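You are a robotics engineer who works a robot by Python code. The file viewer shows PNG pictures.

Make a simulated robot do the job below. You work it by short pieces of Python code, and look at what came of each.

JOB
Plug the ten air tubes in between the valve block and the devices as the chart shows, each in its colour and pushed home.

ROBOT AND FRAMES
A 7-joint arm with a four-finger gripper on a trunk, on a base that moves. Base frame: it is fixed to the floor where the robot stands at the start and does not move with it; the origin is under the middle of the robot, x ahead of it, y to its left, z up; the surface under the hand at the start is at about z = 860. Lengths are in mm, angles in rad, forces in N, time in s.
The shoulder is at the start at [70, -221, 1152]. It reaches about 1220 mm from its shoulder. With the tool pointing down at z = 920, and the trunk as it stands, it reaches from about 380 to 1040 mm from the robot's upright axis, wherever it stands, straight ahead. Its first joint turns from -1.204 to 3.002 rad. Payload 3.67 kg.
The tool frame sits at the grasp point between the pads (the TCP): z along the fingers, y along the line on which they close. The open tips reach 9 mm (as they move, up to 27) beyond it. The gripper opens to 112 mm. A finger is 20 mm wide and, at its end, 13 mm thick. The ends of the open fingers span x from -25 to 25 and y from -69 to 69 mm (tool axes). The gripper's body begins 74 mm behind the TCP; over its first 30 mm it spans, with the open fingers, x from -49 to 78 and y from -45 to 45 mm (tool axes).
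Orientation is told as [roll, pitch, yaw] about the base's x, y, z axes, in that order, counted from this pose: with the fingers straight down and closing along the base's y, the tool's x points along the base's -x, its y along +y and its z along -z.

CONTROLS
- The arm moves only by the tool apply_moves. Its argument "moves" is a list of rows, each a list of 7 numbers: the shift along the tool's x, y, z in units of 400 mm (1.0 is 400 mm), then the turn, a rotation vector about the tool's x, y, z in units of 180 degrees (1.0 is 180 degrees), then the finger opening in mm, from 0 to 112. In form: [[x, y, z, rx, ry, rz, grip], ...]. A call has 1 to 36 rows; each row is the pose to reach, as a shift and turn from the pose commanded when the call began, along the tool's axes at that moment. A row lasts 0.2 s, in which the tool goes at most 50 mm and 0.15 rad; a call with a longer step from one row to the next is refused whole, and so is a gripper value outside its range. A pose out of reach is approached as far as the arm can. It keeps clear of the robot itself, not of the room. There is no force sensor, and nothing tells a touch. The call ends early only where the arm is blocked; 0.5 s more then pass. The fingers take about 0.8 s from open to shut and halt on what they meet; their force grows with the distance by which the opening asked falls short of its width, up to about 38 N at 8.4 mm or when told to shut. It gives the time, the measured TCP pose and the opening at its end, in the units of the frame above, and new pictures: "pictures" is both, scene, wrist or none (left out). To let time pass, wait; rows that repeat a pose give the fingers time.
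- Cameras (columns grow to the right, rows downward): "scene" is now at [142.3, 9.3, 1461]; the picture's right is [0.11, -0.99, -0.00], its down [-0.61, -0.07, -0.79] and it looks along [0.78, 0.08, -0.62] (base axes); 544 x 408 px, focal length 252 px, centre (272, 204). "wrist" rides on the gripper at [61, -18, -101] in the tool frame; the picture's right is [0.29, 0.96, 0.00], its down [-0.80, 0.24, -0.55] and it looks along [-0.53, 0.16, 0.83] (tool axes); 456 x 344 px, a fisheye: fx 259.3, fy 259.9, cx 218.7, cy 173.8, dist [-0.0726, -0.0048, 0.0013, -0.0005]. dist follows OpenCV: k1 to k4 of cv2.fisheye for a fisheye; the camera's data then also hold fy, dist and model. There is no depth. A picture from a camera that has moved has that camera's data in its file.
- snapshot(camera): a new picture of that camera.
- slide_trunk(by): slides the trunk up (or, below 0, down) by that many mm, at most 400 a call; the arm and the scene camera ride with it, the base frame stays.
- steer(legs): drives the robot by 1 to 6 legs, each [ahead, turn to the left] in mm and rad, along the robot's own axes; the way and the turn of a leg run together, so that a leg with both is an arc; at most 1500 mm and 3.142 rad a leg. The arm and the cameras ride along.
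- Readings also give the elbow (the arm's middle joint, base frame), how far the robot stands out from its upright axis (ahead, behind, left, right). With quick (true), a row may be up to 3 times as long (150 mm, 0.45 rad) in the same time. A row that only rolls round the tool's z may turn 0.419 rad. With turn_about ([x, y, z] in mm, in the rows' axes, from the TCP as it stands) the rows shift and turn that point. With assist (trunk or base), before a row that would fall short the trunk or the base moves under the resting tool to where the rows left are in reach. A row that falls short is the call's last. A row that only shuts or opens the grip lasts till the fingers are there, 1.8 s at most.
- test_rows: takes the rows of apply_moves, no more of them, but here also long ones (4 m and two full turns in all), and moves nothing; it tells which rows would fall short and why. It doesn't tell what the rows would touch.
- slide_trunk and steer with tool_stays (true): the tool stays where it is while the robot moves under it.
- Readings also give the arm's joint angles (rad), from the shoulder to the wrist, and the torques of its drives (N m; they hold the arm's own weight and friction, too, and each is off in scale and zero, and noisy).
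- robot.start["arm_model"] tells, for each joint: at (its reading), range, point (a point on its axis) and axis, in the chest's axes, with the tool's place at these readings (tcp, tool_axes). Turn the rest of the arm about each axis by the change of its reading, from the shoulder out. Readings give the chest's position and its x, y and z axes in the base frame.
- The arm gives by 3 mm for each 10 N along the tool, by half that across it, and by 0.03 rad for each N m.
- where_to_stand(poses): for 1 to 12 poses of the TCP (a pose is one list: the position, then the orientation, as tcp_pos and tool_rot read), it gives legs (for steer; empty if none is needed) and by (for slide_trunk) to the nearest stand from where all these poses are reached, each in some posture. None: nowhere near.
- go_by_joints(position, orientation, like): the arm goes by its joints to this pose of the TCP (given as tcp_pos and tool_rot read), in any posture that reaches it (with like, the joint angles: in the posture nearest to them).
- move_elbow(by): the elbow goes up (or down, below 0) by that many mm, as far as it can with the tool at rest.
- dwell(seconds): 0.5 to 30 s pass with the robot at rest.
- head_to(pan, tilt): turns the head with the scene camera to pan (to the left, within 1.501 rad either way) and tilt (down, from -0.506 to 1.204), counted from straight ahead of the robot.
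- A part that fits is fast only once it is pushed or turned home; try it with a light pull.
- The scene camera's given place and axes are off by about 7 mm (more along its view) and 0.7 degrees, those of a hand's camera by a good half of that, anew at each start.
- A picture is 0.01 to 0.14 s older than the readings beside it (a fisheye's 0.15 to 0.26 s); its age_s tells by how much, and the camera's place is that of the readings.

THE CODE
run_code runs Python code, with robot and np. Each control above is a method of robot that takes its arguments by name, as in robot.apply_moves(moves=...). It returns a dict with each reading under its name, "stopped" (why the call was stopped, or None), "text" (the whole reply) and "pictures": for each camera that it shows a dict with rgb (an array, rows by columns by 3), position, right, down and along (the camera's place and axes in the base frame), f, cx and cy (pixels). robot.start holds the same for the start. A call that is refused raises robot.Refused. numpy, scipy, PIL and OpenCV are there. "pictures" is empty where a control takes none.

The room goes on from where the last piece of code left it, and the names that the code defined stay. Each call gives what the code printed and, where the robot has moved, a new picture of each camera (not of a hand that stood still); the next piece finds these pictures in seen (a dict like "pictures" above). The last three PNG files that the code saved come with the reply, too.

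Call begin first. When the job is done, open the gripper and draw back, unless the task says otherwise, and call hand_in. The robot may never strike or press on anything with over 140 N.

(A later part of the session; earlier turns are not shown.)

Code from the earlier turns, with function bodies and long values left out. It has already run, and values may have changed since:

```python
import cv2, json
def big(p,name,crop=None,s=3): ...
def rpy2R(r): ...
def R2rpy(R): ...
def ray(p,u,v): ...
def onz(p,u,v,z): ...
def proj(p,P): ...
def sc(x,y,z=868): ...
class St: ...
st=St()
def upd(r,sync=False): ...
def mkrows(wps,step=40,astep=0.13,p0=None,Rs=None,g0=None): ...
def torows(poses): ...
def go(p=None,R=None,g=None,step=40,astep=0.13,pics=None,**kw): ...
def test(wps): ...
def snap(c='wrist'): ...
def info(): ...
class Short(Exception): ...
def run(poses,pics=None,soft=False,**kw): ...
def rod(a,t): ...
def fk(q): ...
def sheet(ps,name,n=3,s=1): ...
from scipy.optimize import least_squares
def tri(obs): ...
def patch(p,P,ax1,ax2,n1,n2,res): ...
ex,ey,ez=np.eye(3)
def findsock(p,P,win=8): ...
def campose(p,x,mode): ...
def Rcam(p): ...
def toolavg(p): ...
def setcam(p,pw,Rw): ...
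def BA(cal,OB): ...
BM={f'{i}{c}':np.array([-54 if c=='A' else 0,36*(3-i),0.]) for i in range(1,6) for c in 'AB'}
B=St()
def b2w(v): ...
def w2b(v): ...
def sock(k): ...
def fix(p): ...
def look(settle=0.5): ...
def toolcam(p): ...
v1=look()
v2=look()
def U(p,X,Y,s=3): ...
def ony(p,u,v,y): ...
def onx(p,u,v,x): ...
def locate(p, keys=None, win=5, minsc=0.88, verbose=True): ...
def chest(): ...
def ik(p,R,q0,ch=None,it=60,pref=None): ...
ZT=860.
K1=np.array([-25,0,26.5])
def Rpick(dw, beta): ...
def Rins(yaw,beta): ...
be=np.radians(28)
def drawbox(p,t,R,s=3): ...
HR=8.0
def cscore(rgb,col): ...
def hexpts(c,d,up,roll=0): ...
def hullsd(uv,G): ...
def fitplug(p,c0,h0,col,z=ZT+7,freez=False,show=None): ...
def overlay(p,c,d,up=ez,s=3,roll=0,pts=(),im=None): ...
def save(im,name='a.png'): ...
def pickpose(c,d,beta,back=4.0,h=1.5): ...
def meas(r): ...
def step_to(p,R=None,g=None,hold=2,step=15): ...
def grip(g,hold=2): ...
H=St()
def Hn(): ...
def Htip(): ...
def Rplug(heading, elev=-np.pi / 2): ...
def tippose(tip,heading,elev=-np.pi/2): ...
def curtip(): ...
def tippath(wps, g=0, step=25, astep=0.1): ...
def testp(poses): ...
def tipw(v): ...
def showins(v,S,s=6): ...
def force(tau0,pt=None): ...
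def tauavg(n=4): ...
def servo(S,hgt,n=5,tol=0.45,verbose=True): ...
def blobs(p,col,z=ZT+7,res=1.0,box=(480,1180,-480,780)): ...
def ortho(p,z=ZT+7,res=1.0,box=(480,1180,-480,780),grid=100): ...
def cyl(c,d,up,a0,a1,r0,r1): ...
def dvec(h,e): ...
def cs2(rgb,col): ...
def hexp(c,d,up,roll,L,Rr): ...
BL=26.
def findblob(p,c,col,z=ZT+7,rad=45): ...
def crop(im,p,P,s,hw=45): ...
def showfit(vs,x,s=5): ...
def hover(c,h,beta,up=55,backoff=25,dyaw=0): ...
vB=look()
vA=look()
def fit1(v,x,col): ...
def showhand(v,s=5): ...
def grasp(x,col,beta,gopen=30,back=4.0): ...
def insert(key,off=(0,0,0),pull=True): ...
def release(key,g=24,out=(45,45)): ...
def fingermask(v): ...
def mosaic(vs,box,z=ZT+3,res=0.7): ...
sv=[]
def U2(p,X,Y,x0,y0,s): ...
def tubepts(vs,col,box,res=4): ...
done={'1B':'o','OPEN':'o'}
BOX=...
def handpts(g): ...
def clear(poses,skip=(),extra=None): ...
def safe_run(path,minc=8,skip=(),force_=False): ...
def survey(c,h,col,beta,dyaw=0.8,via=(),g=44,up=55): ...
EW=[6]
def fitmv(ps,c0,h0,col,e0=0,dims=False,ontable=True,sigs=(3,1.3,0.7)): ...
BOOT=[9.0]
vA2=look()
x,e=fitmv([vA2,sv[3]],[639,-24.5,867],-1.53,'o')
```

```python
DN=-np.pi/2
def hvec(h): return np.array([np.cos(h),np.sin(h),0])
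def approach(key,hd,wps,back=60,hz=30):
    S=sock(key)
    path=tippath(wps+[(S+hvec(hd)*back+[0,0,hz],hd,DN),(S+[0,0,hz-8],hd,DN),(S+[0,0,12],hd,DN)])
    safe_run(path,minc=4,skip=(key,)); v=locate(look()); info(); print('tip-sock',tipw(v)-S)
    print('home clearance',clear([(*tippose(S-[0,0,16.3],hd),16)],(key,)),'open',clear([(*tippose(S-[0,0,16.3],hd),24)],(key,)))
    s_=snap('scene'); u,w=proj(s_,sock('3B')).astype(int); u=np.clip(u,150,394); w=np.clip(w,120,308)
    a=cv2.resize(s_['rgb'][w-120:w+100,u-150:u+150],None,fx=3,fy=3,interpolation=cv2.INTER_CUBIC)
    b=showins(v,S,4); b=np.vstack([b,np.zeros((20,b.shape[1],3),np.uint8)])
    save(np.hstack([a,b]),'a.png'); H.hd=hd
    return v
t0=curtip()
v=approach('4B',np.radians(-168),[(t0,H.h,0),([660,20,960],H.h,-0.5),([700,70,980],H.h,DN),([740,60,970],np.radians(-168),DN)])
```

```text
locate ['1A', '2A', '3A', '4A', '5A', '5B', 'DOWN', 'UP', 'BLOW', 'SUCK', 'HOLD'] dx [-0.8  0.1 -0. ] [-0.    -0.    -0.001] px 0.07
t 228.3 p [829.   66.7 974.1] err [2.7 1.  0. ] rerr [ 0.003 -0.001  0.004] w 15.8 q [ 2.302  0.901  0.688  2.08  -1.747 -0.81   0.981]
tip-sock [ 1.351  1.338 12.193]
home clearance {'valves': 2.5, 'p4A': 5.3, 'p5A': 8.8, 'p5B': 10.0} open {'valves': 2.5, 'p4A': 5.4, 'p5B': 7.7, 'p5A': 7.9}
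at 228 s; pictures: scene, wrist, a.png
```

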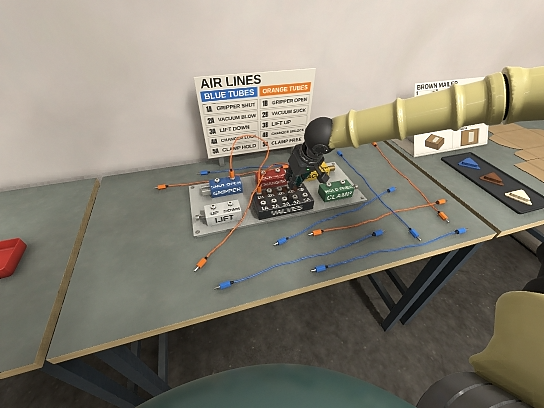

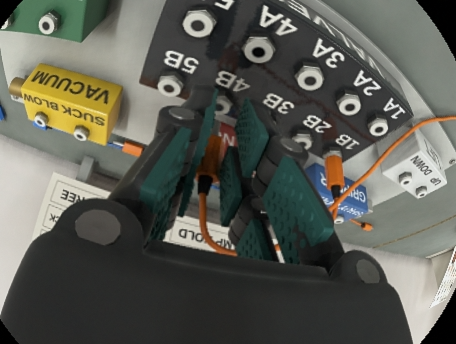

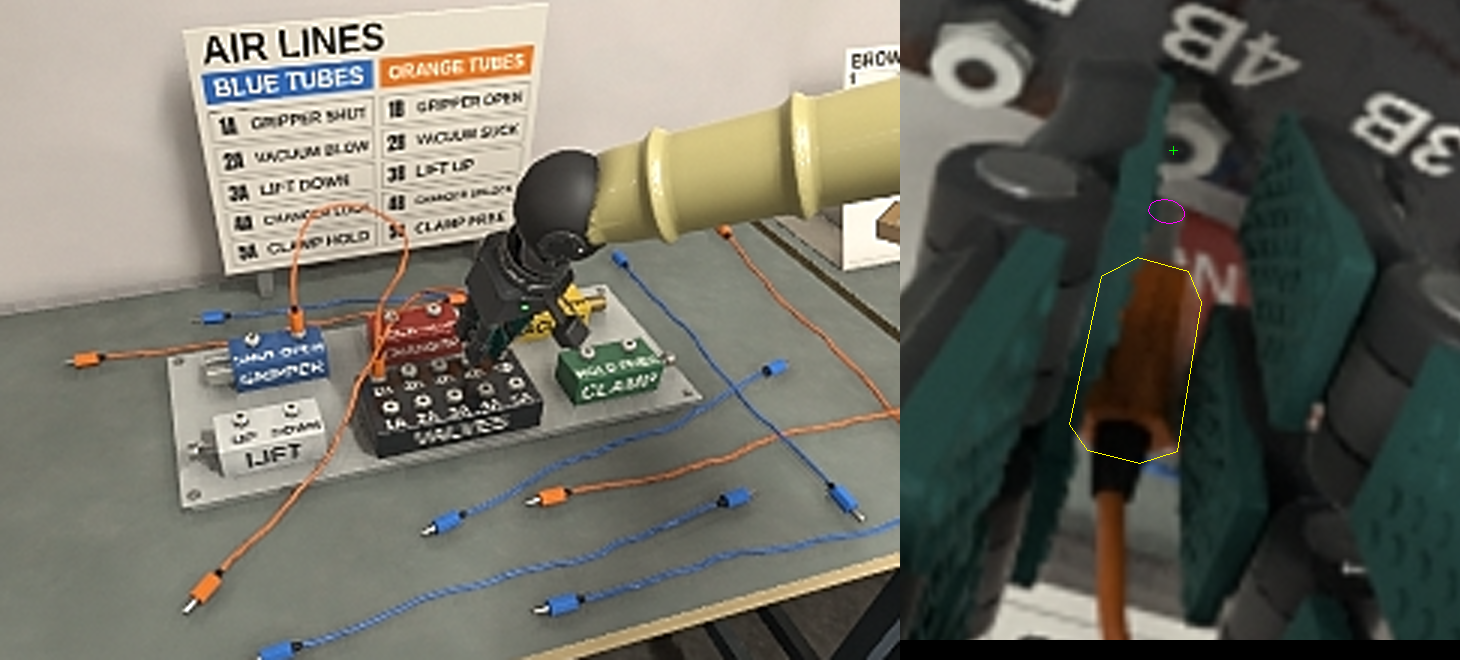

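```python
ok=insert('4B')
if ok:
    done['4B']='o'; hv=release('4B'); go(st.cp+hv*70+[0,0,25]); go(st.cp+hv*30+[0,0,60])
    save(ortho(snap('scene')),'a.png')
```

```text
servo 11 [1.41 1.29 9.1 ]
servo 11 [0.32 0.46 1.66]
servo 11 [-0.21  1.06  0.07]
servo 11 [ 0.3  -0.19  0.39]
0.5 tip [ 0.5 -0.8  0.8] lag 0.3 F [ 0.2  0.2 -0.5] 15.8 9
-2 tip [ 0.4 -0.5 -1.2] lag 0.8 F [-0.5  0.9  2.7] 15.8 9
-4.5 tip [ 0.2  0.2 -3.6] lag 0.9 F [0.  1.4 1.7] 15.8 9
-7.5 tip [ 0.2  0.2 -5.4] lag 2.1 F [-0.1  1.6  4.8] 15.8 9
-11 tip [ 0.2  0.2 -9.3] lag 1.7 F [-0.6  1.   4.4] 15.8 9
-15 tip [  0.2   0.2 -10.1] lag 4.9 F [1.5 1.  6.6] 15.8 9
-19 tip [  0.3   0.2 -14. ] lag 5.0 F [2.4 2.5 7.9] 15.8 10
-22 tip [  0.3   0.2 -15.7] lag 6.3 F [ 4.5  0.1 11.4] 15.8 9
-25 tip [  0.4   0.3 -15.7] lag 9.3 F [ 2.2  0.5 18. ] 15.8 9
pull: tip [ -0.    0.  -15.6] F [-0.2  5.2 -7.1]
OK
at 249 s; pictures: scene, wrist, i.png, r.png, a.png
```

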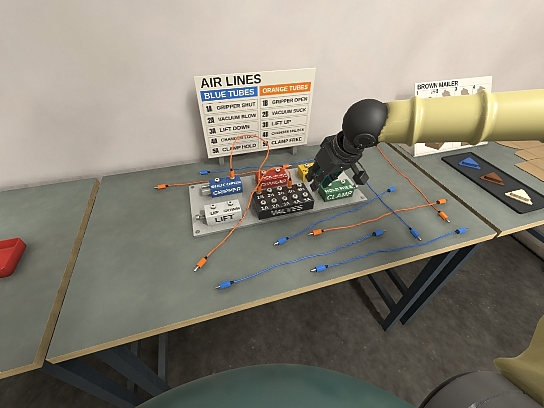

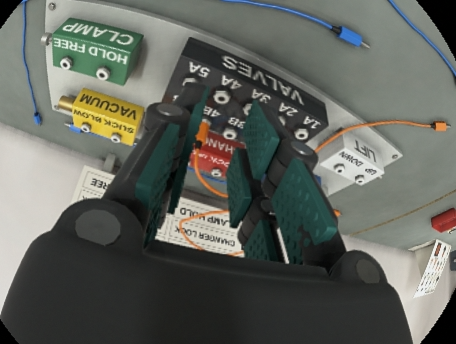

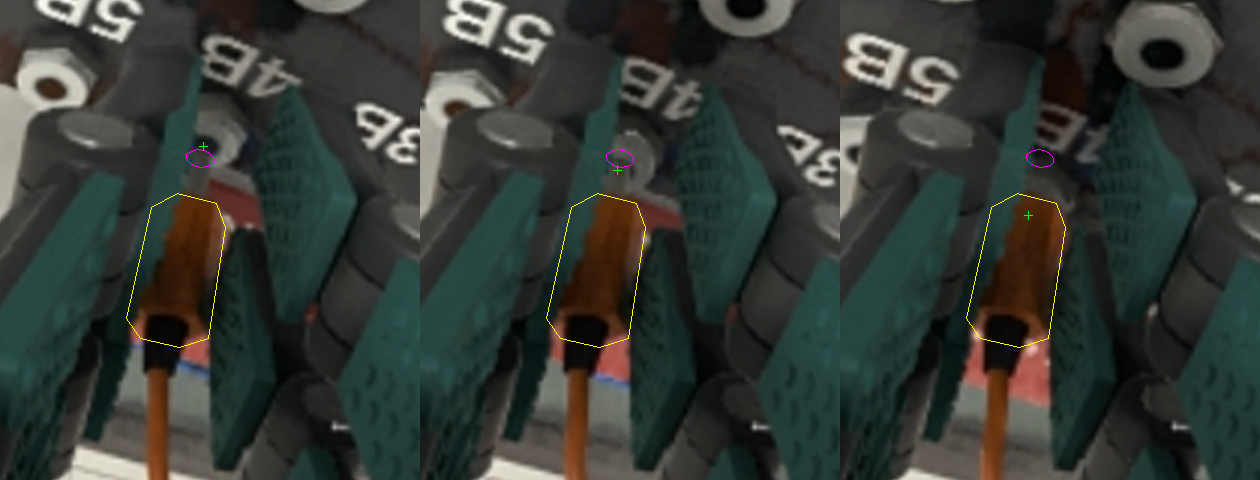

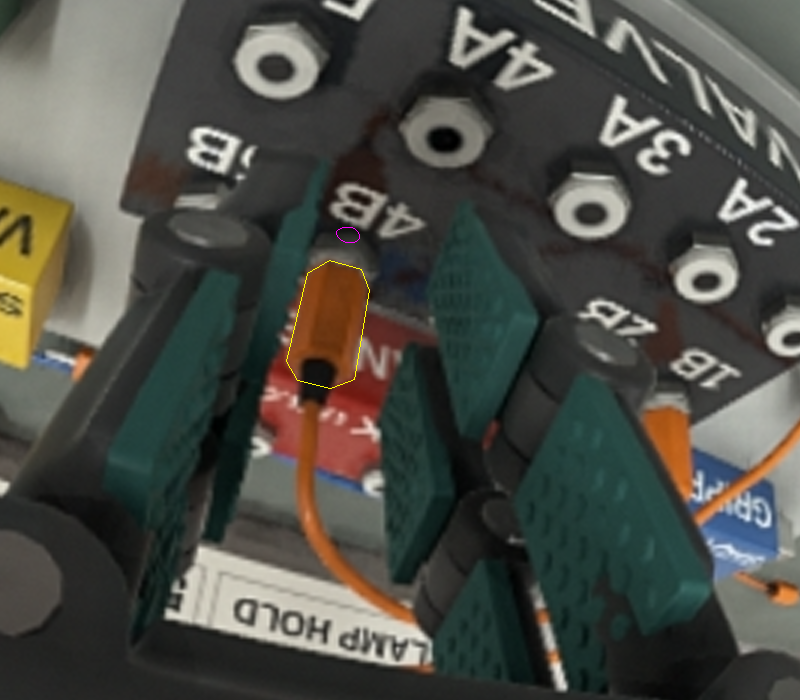

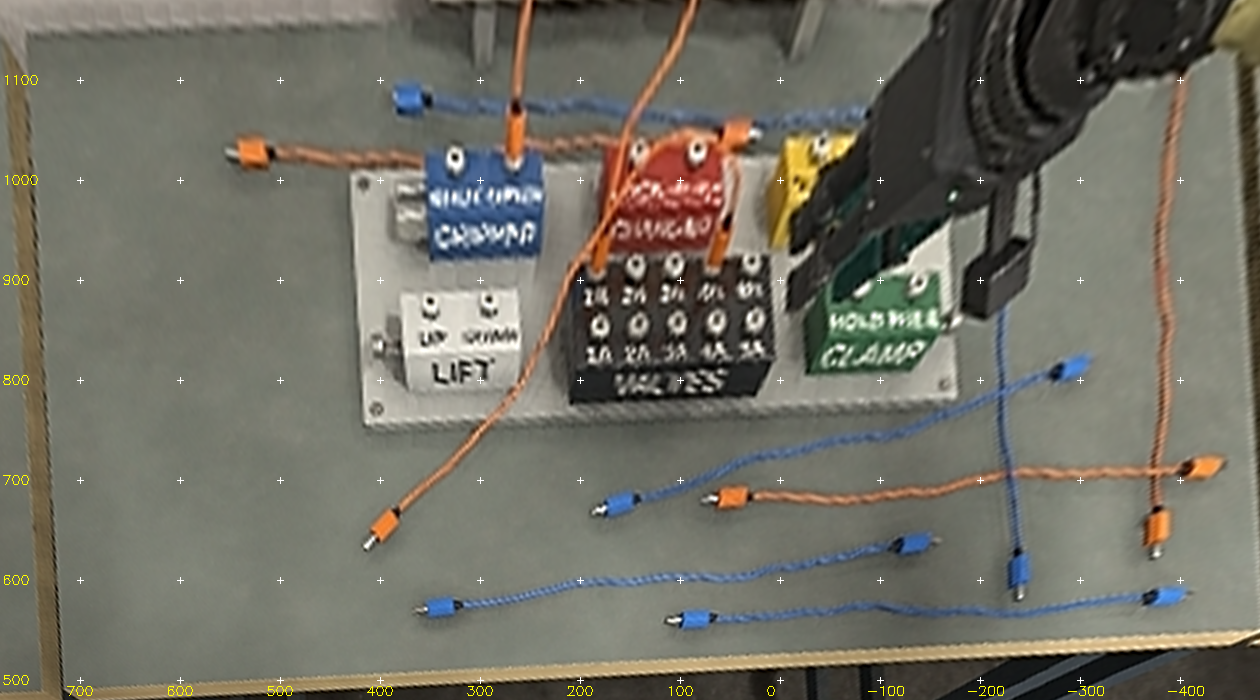

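```python
x=survey((648,382),np.radians(137),'o',be,dyaw=0.6,via=[([680,100,1120],rpy2R([0,0,0]))])
info()
```

```text
blob [643.623 383.951 867.   ]
fit [644.736 383.317 867.001   2.42    0.      0.   ] 0.095
grasp clearance {'table': 1.5, 'lift': 7.8, 'plate': 17.8, 'pUP': 27.0} every row is in reach
t 255.4 p [674.1 352.1 952.2] err [2.5 0.1 1.2] rerr [0.    0.002 0.002] w 43.6 q [ 1.904  0.546  0.929  1.791 -0.138 -1.145  1.208]
at 255 s; pictures: scene, wrist, a.png
```

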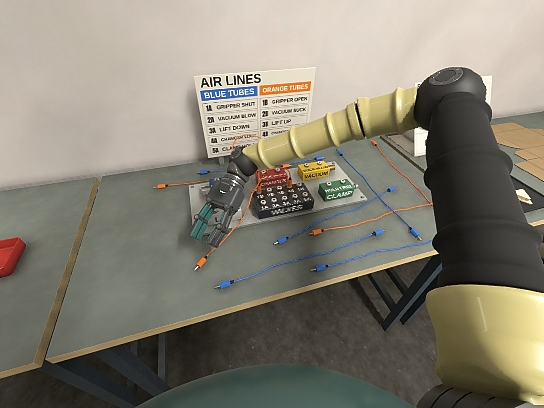

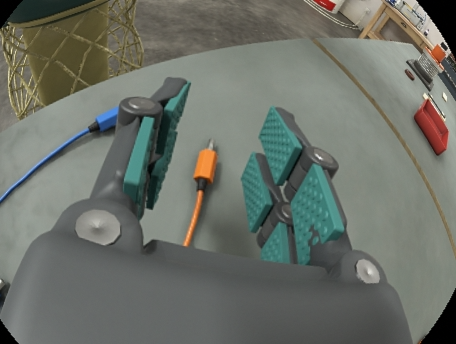

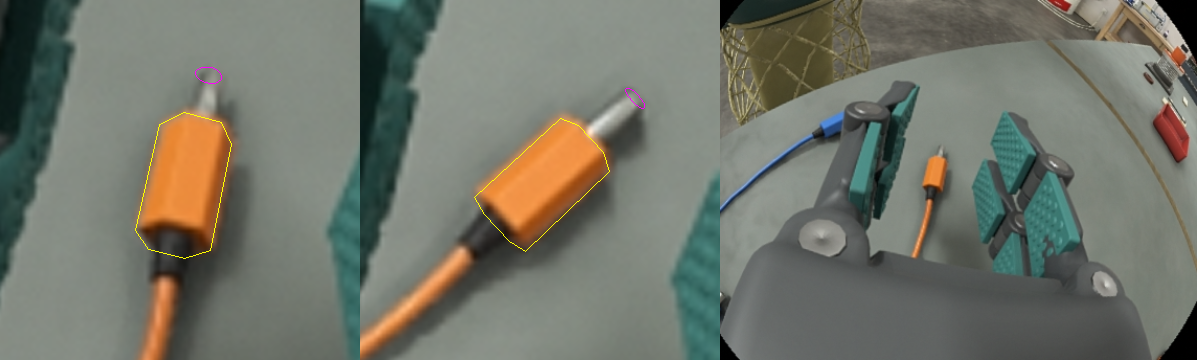

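```python
vA3=look()
EW[0]=3
print(fitmv([vA3],x[:3],x[3],'o')[0][:6], fitmv([vA2],[638.6,-25,867],-1.5,'o')[0][:6], fitmv([vA],[725.6,542,867],2.0,'o')[0][:6], fitmv([vA],[725.6,542,867],2.0,'o',e0=-0.1)[0][:6])
x3=fitmv([vA3],x[:3],x[3],'o',e0=-0.1)[0]; print(x3[:6])
save(showfit([vA3],x3,6))
```

```text
[644.842 383.728 867.596   2.421   0.055  -0.024] [638.416 -26.109 867.413  -1.49    0.041  -0.125] [725.821 541.289 867.579   2.031   0.055  -0.067] [725.821 541.289 867.579   2.031   0.055  -0.067]
[644.842 383.728 867.596   2.421   0.055  -0.024]
at 256 s; pictures: scene, wrist, a.png
```

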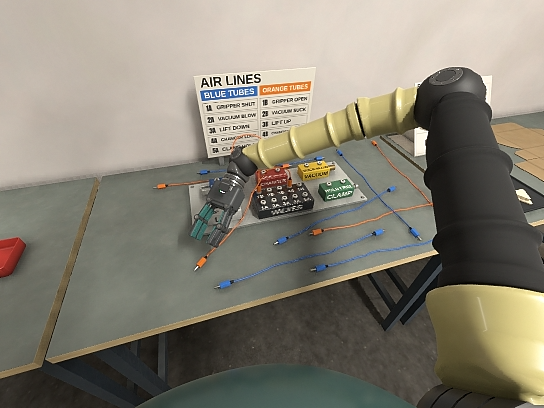

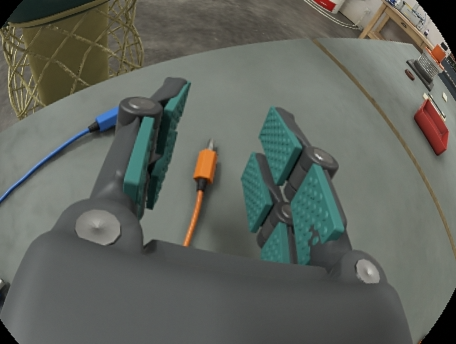

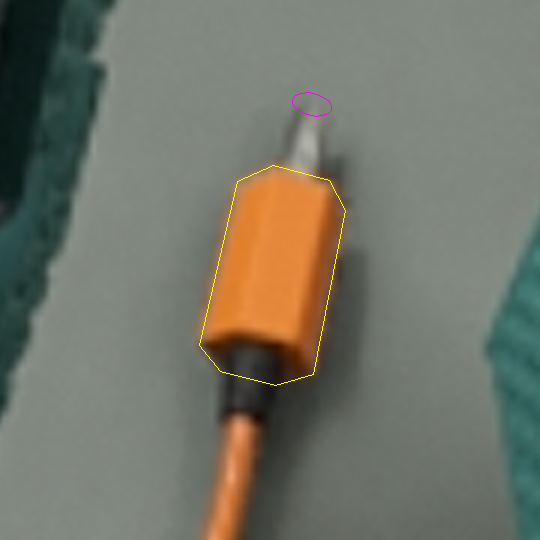

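```python
LOG=[]
def grasp(x,col,beta,gopen=28,back=4.0):
    EW[0]=300
    d,_=dvec(x[3],0); p,R=pickpose(x[:3],d,beta,back,h=1.6)
    c=clear([(p,R,gopen)]); c.pop('table',None); print('clearance',c)
    if c and min(c.values())<3: raise Short('too close')
    go(p+[0,0,22]-d*4,R,gopen,step=20)
    v=step_to(p+[0,0,11],R,gopen,hold=3); off=v['t']-st.cp
    x,e=fit1(v,x,col); print('fit',x[:6],round(e,3),'off',off)
    d,_=dvec(x[3],0); p,R=pickpose(x[:3],d,beta,back,h=1.6)
    v=step_to(p+[0,0,3]-off*0.8,R,hold=3); tau=st.tau.copy(); zc0=st.cp[2]
    for i in range(4):
        er=v['t']-p
        if i>0 and abs(er[2])<0.7 and np.linalg.norm(er[:2])<1.3: break
        if zc0-st.cp[2]>7: print('does not get down'); break
        v=step_to(st.cp-er*0.85,R,hold=3)
    x,e=fit1(v,x,col); EW[0]=3; xf,_=fit1(v,x,col); EW[0]=300
    print('fit',x[:6],round(e,3),'err',v['t']-p,'free tilt',xf[4].round(3),'F',force(tau,K1).round(1))
    im0=crop(overlay(v,x[:3],*dvec(x[3],x[4]),s=4,roll=x[5]),v,x[:3],4,65)
    dw,_=dvec(x[3],x[4]); ch=v['R'].T@(x[:3]-v['t']); dh=v['R'].T@dw; print('in hand',ch,dh)
    vg=grip(0); LOG.append((v,vg,x))
    ch[1]=-0.3; dh[1]=0; dh/=np.linalg.norm(dh); H.c=ch;H.d=dh;H.col=col;H.roll=0;H.h=x[3];H.e=x[4]
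    v=step_to(st.cp+[0,0,25]); print('width',st.w)
    save(np.hstack([im0,showhand(vg,4),showhand(v,4)]),'g.png')
    return v
v=grasp(x,'o',np.radians(30.5))
```

```text
clearance {'lift': 14.1, 'plate': 22.4, 'pUP': 32.0}
fit [644.597 384.052 867.326   2.417   0.001  -0.057] 0.094 off [1.397 2.149 2.526]
fit [644.94  382.629 867.237   2.399   0.001  -0.014] 0.096 err [-0.007 -1.149  0.176] free tilt 0.054 F [-0.4  0.7 -0.4]
in hand [-18.536  -0.083  26.761] [0.507 0.014 0.862]
width 16.1
at 261 s; pictures: scene, wrist, g.png
```

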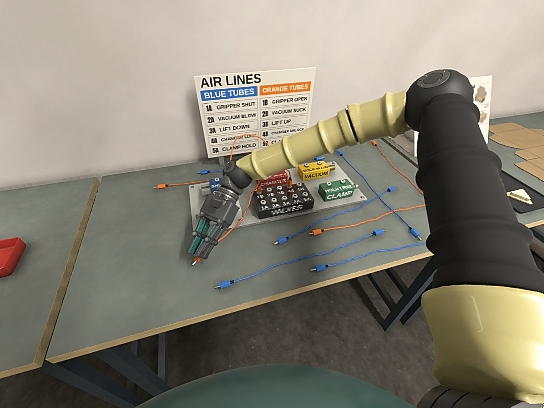

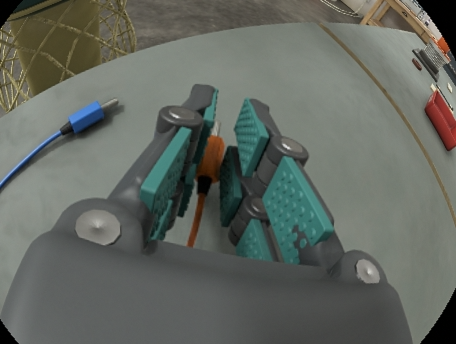

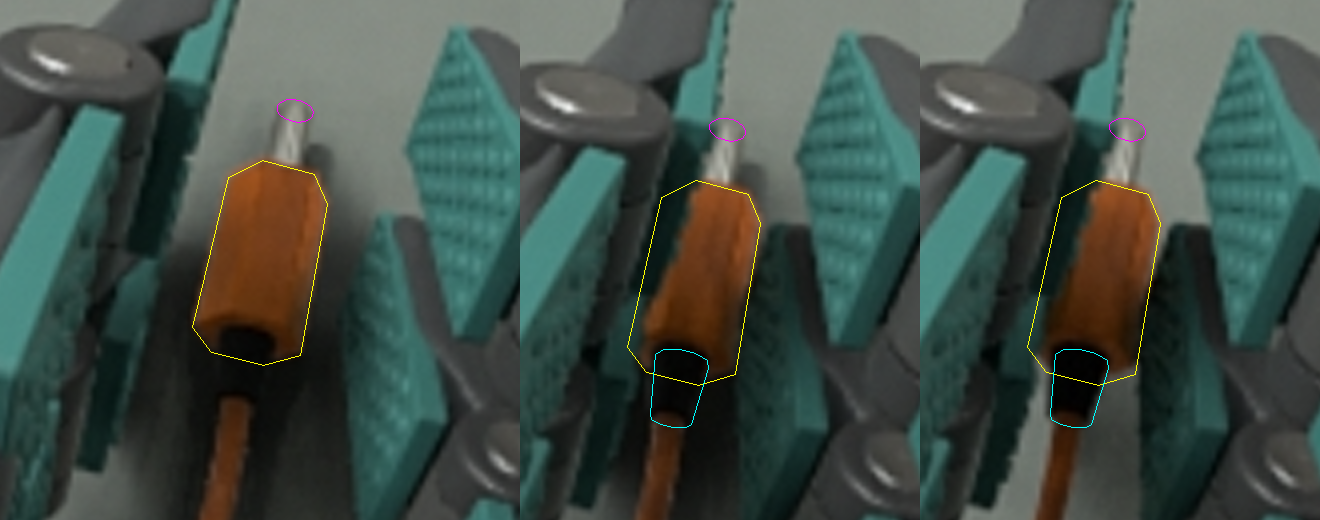

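```python
rad=np.radians
def scrop(s_=None,k=2):
    s_=s_ or snap('scene'); u,w=proj(s_,sock('3B')).astype(int); u=np.clip(u,150,394); w=np.clip(w,120,308)
    return cv2.resize(s_['rgb'][w-120:w+100,u-150:u+150],None,fx=k,fy=k,interpolation=cv2.INTER_CUBIC)
W=[(curtip(),H.h,0),([700,310,985],H.h,-0.8),([670,190,1010],rad(160),DN),([650,40,1010],rad(195),DN),([730,-100,1020],rad(240),DN),([860,-130,1020],rad(275),DN),([950,-40,990],rad(290),DN)]
print(testp(tippath(W)),clear(tippath(W)))
ims=[]
for i,j in ((0,3),(3,5),(5,6)):
    safe_run(tippath(W[i:j+1])); ims.append(scrop())
save(np.hstack(ims)); info()
```

```text
would fall short: row 16, 17, 18, 19 (row 16: joint 1, 4 at its end (1 is at the shoulder); short by 11.0 mm and 0.035 rad; another posture of the arm reaches the last pose; with assist the robot looks for a place from which the rows are in reach) {}
CHECK would fall short: row 20, 21, 22, 23, 24 (row 20: joint 1, 4 at its end (1 is at the shoulder); short by 11.0 mm and 0.035 rad; another posture of the arm reaches the last pose; with assist the robot looks for a place from which the rows are in reach) {}
Traceback (most recent call last):
  File "code45", line 10, in <module>
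    safe_run(tippath(W[i:j+1])); ims.append(scrop())
    ~~~~~~~~^^^^^^^^^^^^^^^^^^^
  File "code37", line 34, in safe_run
    if not force_: raise Short('not run')
                   ^^^^^^^^^^^^^^^^^^^^^^
Short: not run
at 261 s; pictures: scene, wrist
```

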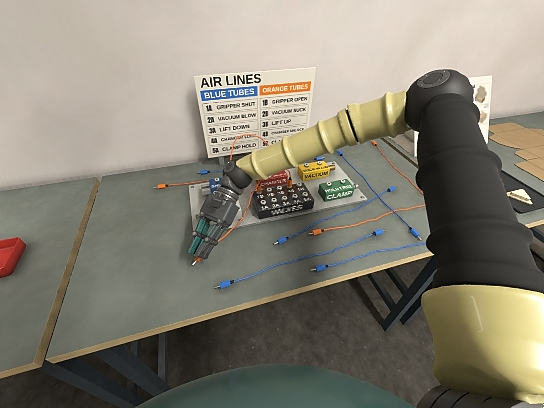

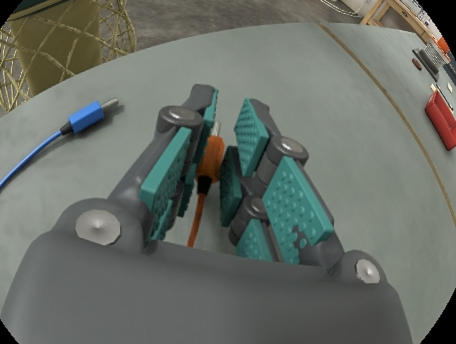

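```python
W=[(curtip(),H.h,0),([710,300,985],H.h,-0.7),([690,190,1010],rad(160),-1.1),([680,40,1010],rad(195),-1.1),([750,-90,1020],rad(240),-1.4),([860,-130,1020],rad(275),DN),([950,-40,990],rad(290),DN)]
print(testp(tippath(W)),clear(tippath(W)))
ims=[]
for i,j in ((0,3),(3,5),(5,6)):
    safe_run(tippath(W[i:j+1])); ims.append(scrop())
save(np.hstack(ims)); info()
```

```text
every row is in reach {}
t 271.8 p [ 960.5  -66.6 1034.2] err [0.7 1.3 1.5] rerr [-0.     0.005 -0.004] w 16.1 q [ 2.035  0.756  0.819  1.121 -0.55  -1.47  -1.801]
at 272 s; pictures: scene, wrist, a.png
```

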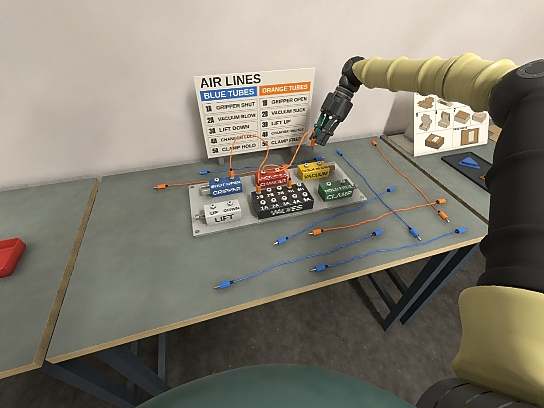

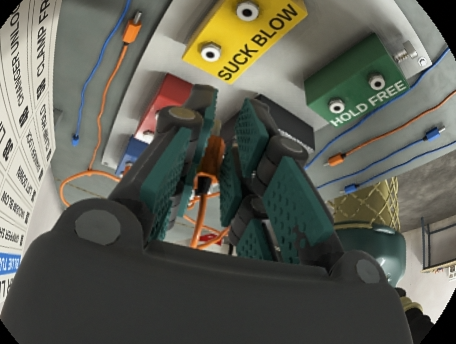

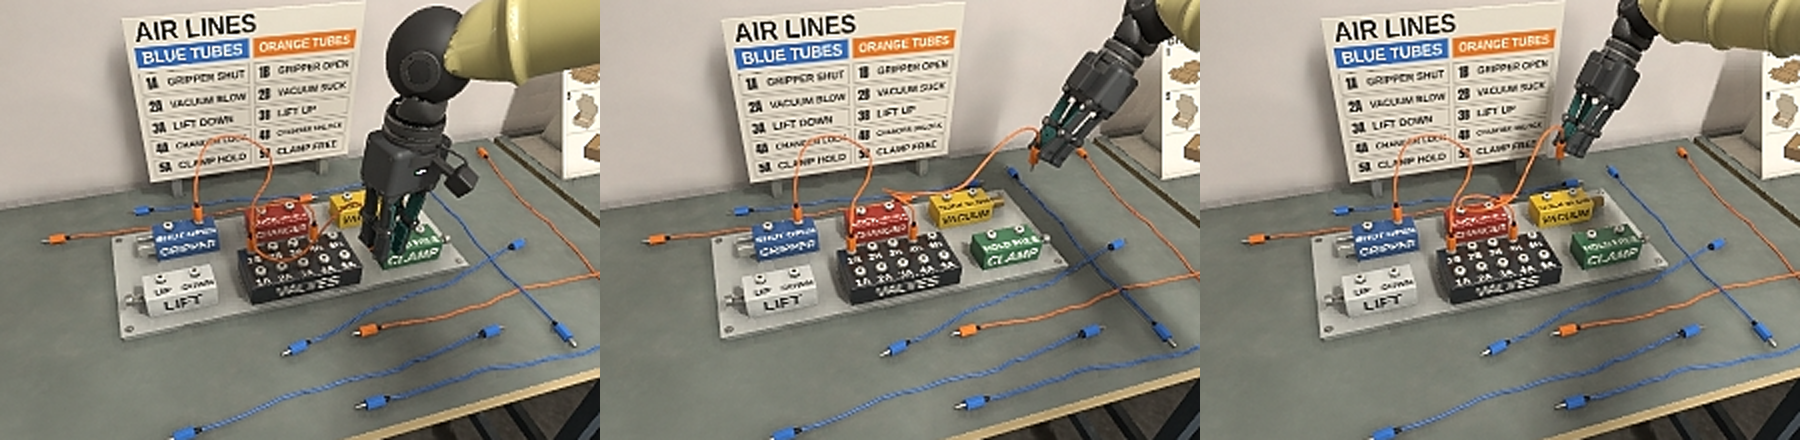

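```python
s_=snap('scene'); big(s_,'a.png',(215,110,345,215),9); big(look(),'b.png',None,3)
```

```text
at 272 s; pictures: scene, wrist, a.png, b.png
```

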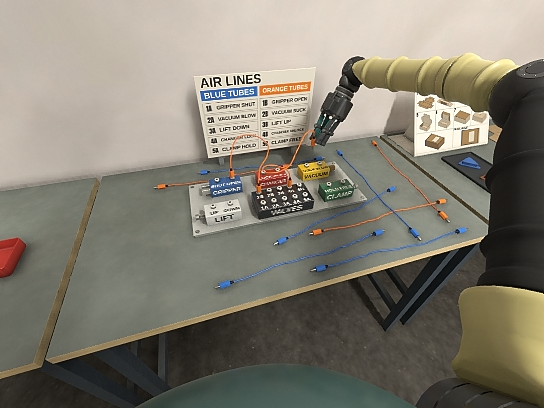

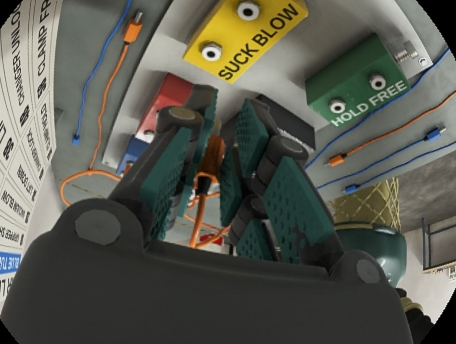

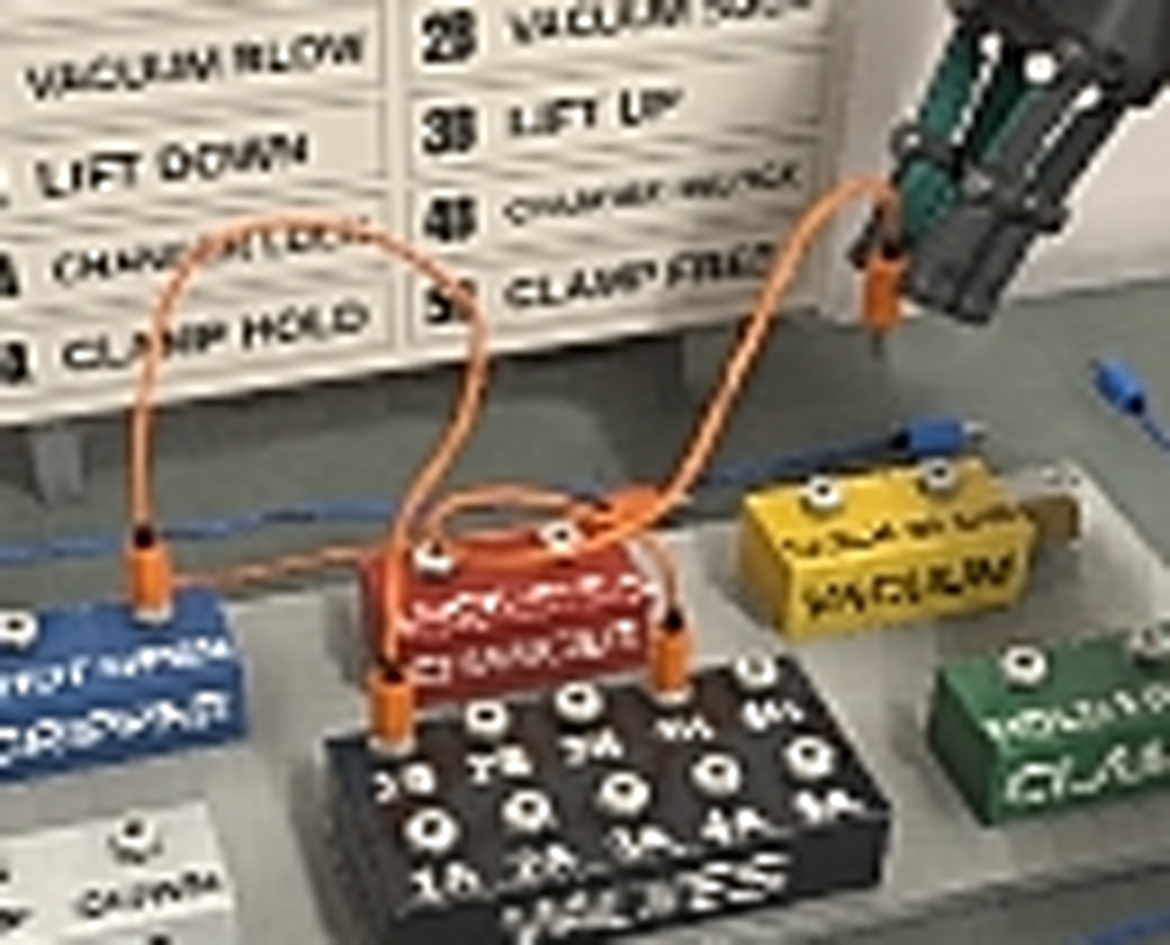

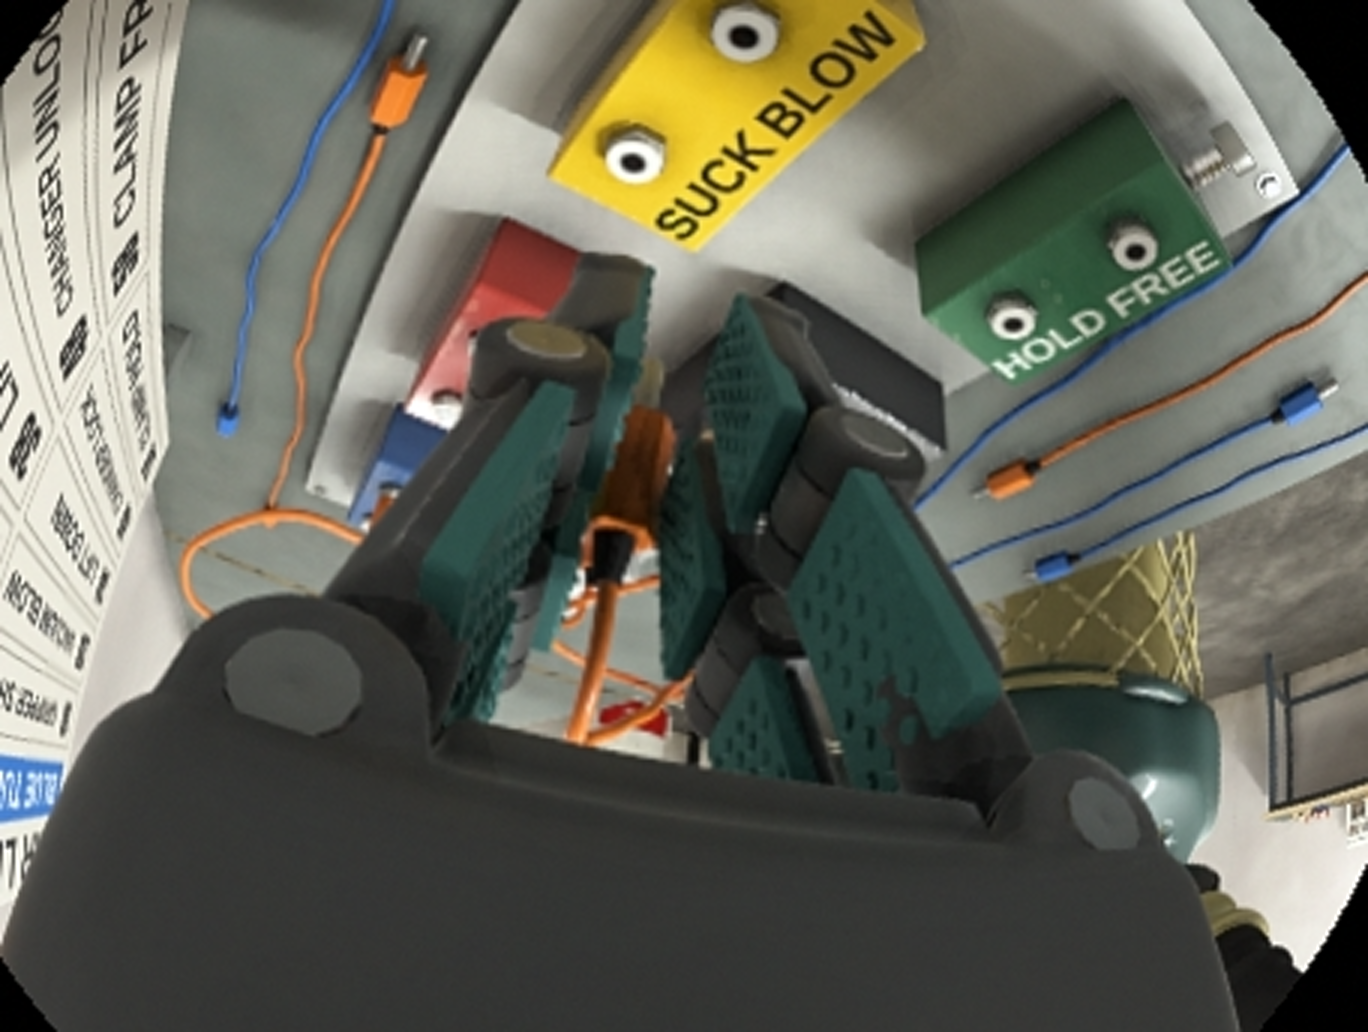

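```python
hp=rad(285); cpl=np.array([950,-288,ZT+8.0]); tp=cpl+hvec(hp)*29
W=[(curtip(),rad(290),DN),([930,-160,1090],rad(285),-1.2),([945,-290,1030],hp,-0.4),(tp+[0,0,60],hp,0),(tp+[0,0,15],hp,0)]
print(testp(tippath(W)),clear(tippath(W)),clear([(*tippose(tp,hp,0),30)]))
ims=[]
for i,j in ((0,1),(1,2),(2,4)):
    safe_run(tippath(W[i:j+1])); ims.append(scrop())
save(np.hstack(ims)); info(); save(showhand(look()),'b.png')
```

```text
every row is in reach {'table': 17.6, 'vacuum': 28.1, 'plate': 37.7} {'table': 2.6, 'vacuum': 13.1, 'plate': 22.7, 'clamp': 34.2}
t 279.0 p [ 945.2 -275.   913.5] err [-1.  -0.1  1. ] rerr [-0.001  0.002 -0.003] w 16.1 q [ 2.138  0.522  0.204  1.525 -1.92  -1.175 -0.805]
at 280 s; pictures: scene, wrist, a.png, b.png
```

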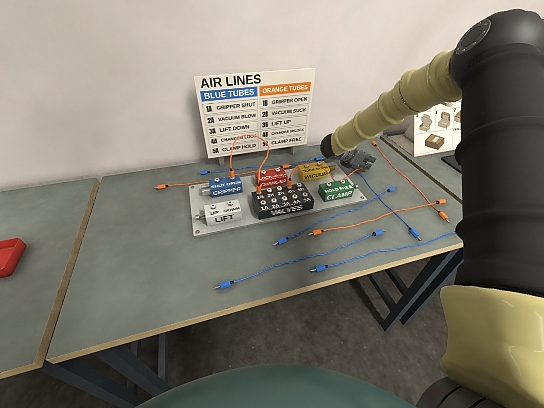

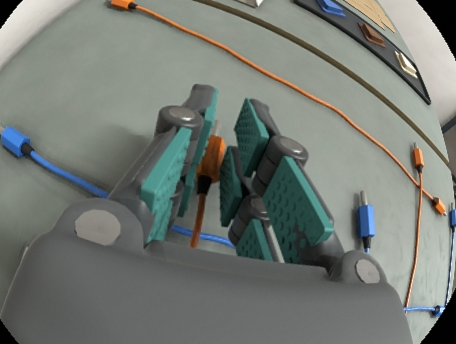

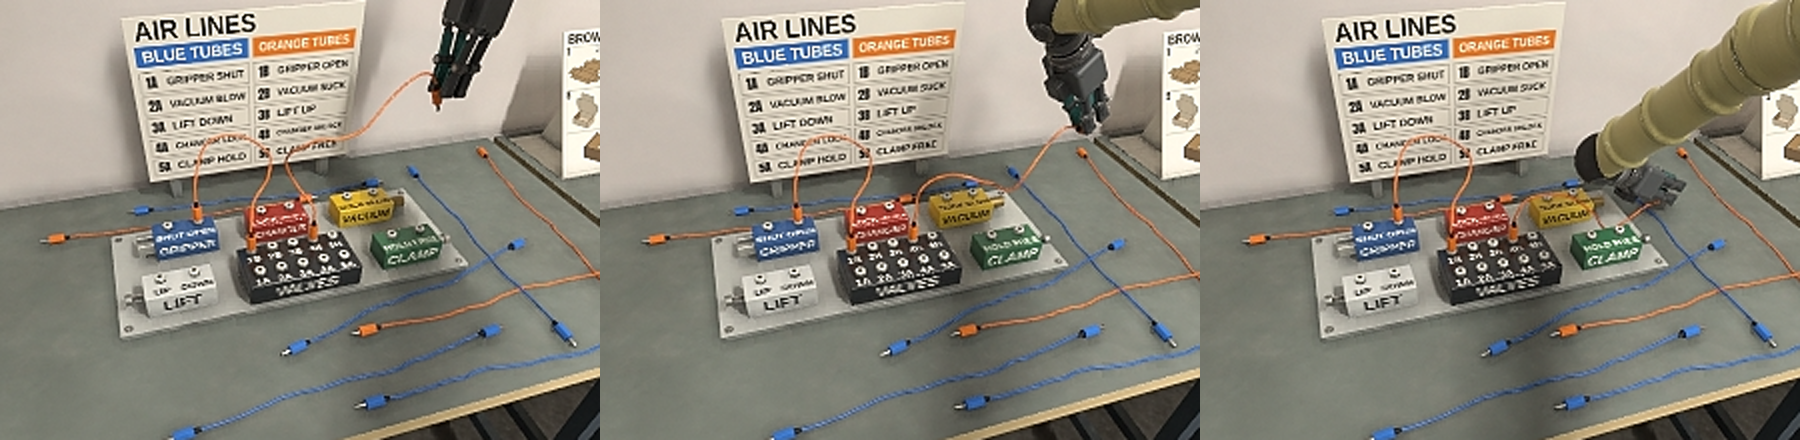

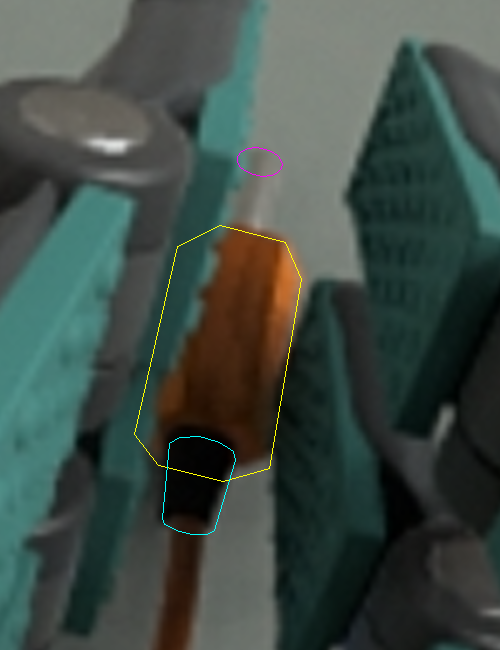

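```python
tp2=tp+hvec(hp)*18
step_to(*tippose(tp2+[0,0,10],hp,0)); step_to(*tippose(tp2+[0,0,0.5],hp,0)); ims=[]
for g in (22,30,44):
    v=grip(g,hold=4); ims.append(v['rgb'][60:260,130:330])
go(st.cp+[0,0,60]-hvec(hp)*15); v=look(1); ims.append(v['rgb'][60:260,130:330])
big(np.hstack(ims),'a.png',None,2); save(scrop(k=4),'b.png')
```

```text
at 287 s; pictures: scene, wrist, a.png, b.png
```

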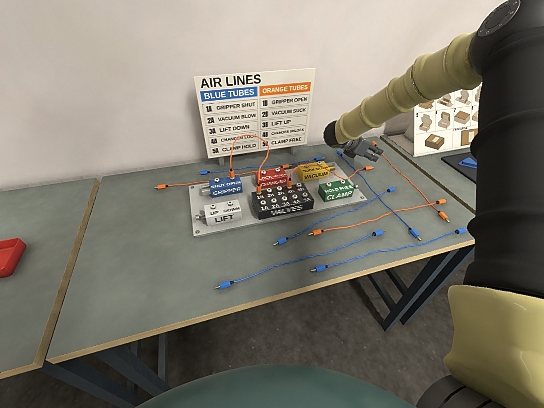

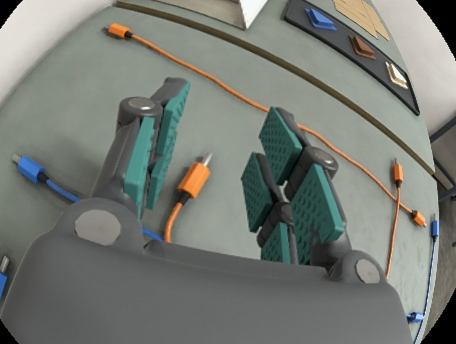

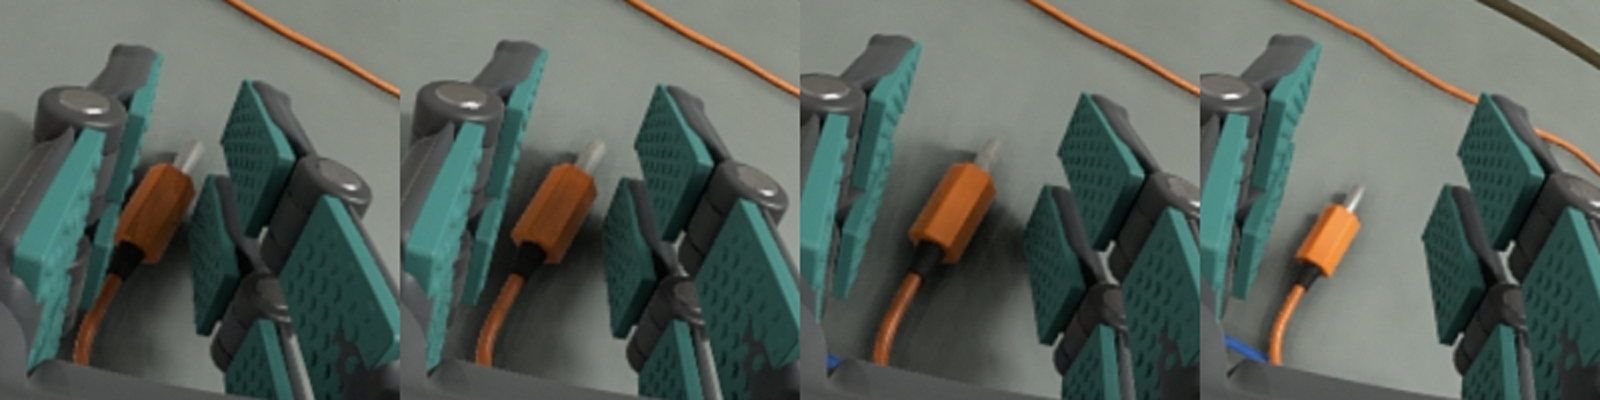

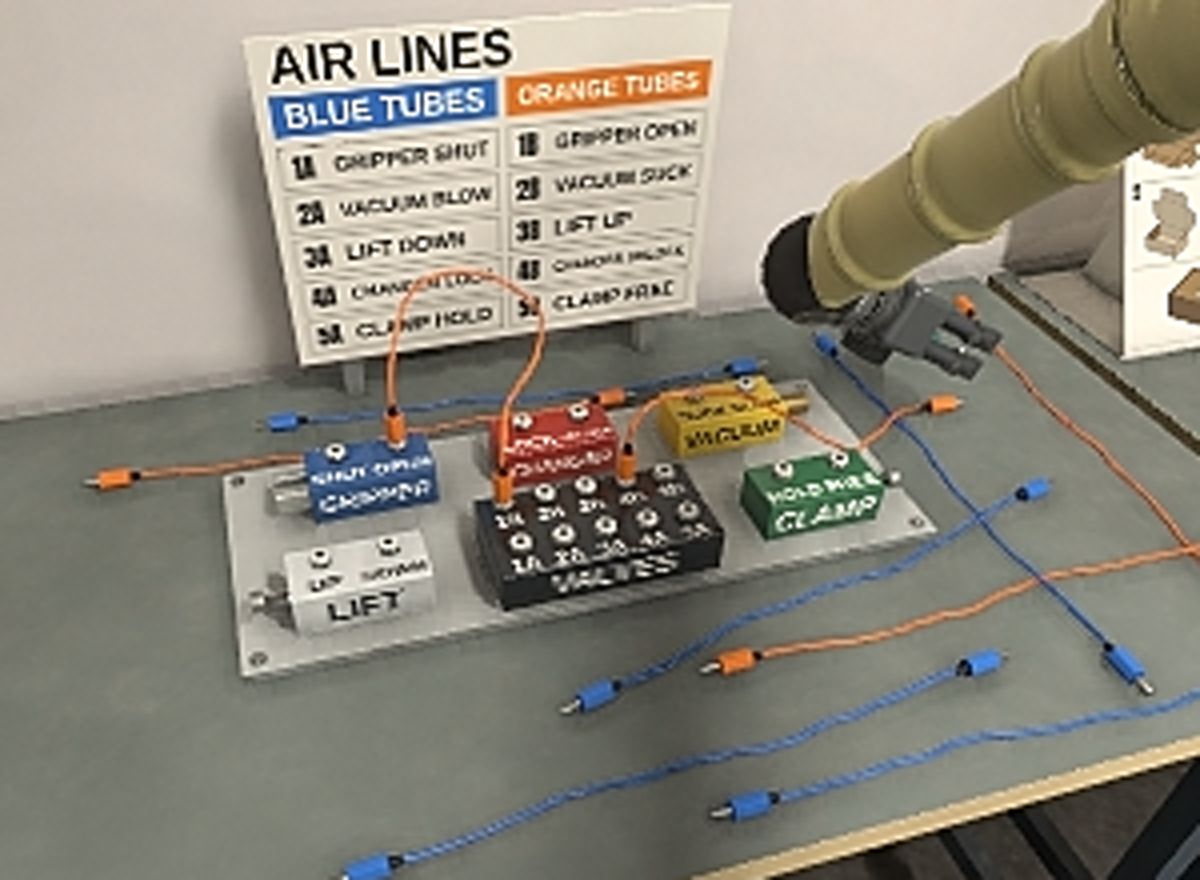

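```python
c1=findblob(v,tp2-hvec(hp)*29,'o',rad=30); print(c1)
x,e=fitmv([v],c1,rad(265),'o'); print(x[:6],e)
go(st.cp+[0,0,60]); go([900,-230,1080],rpy2R([0,-0.1,0.3]),g=112); va=look()
x=survey(x[:2],x[3],'o',be,dyaw=-0.7); big(va,'b.png',None,2)
```

```text
[ 953.669 -304.31   867.   ]
[ 953.771 -302.248  866.966    4.653    0.      -0.012] 0.10569507003176952
blob [ 953.255 -302.143  867.   ]
fit [ 953.921 -301.467  867.029    4.654    0.      -0.152] 0.142
grasp clearance {'table': 1.5, 'vacuum': 6.6, 'plate': 17.7, 'pBLOW': 29.7} every row is in reach
at 298 s; pictures: scene, wrist, a.png, b.png
```

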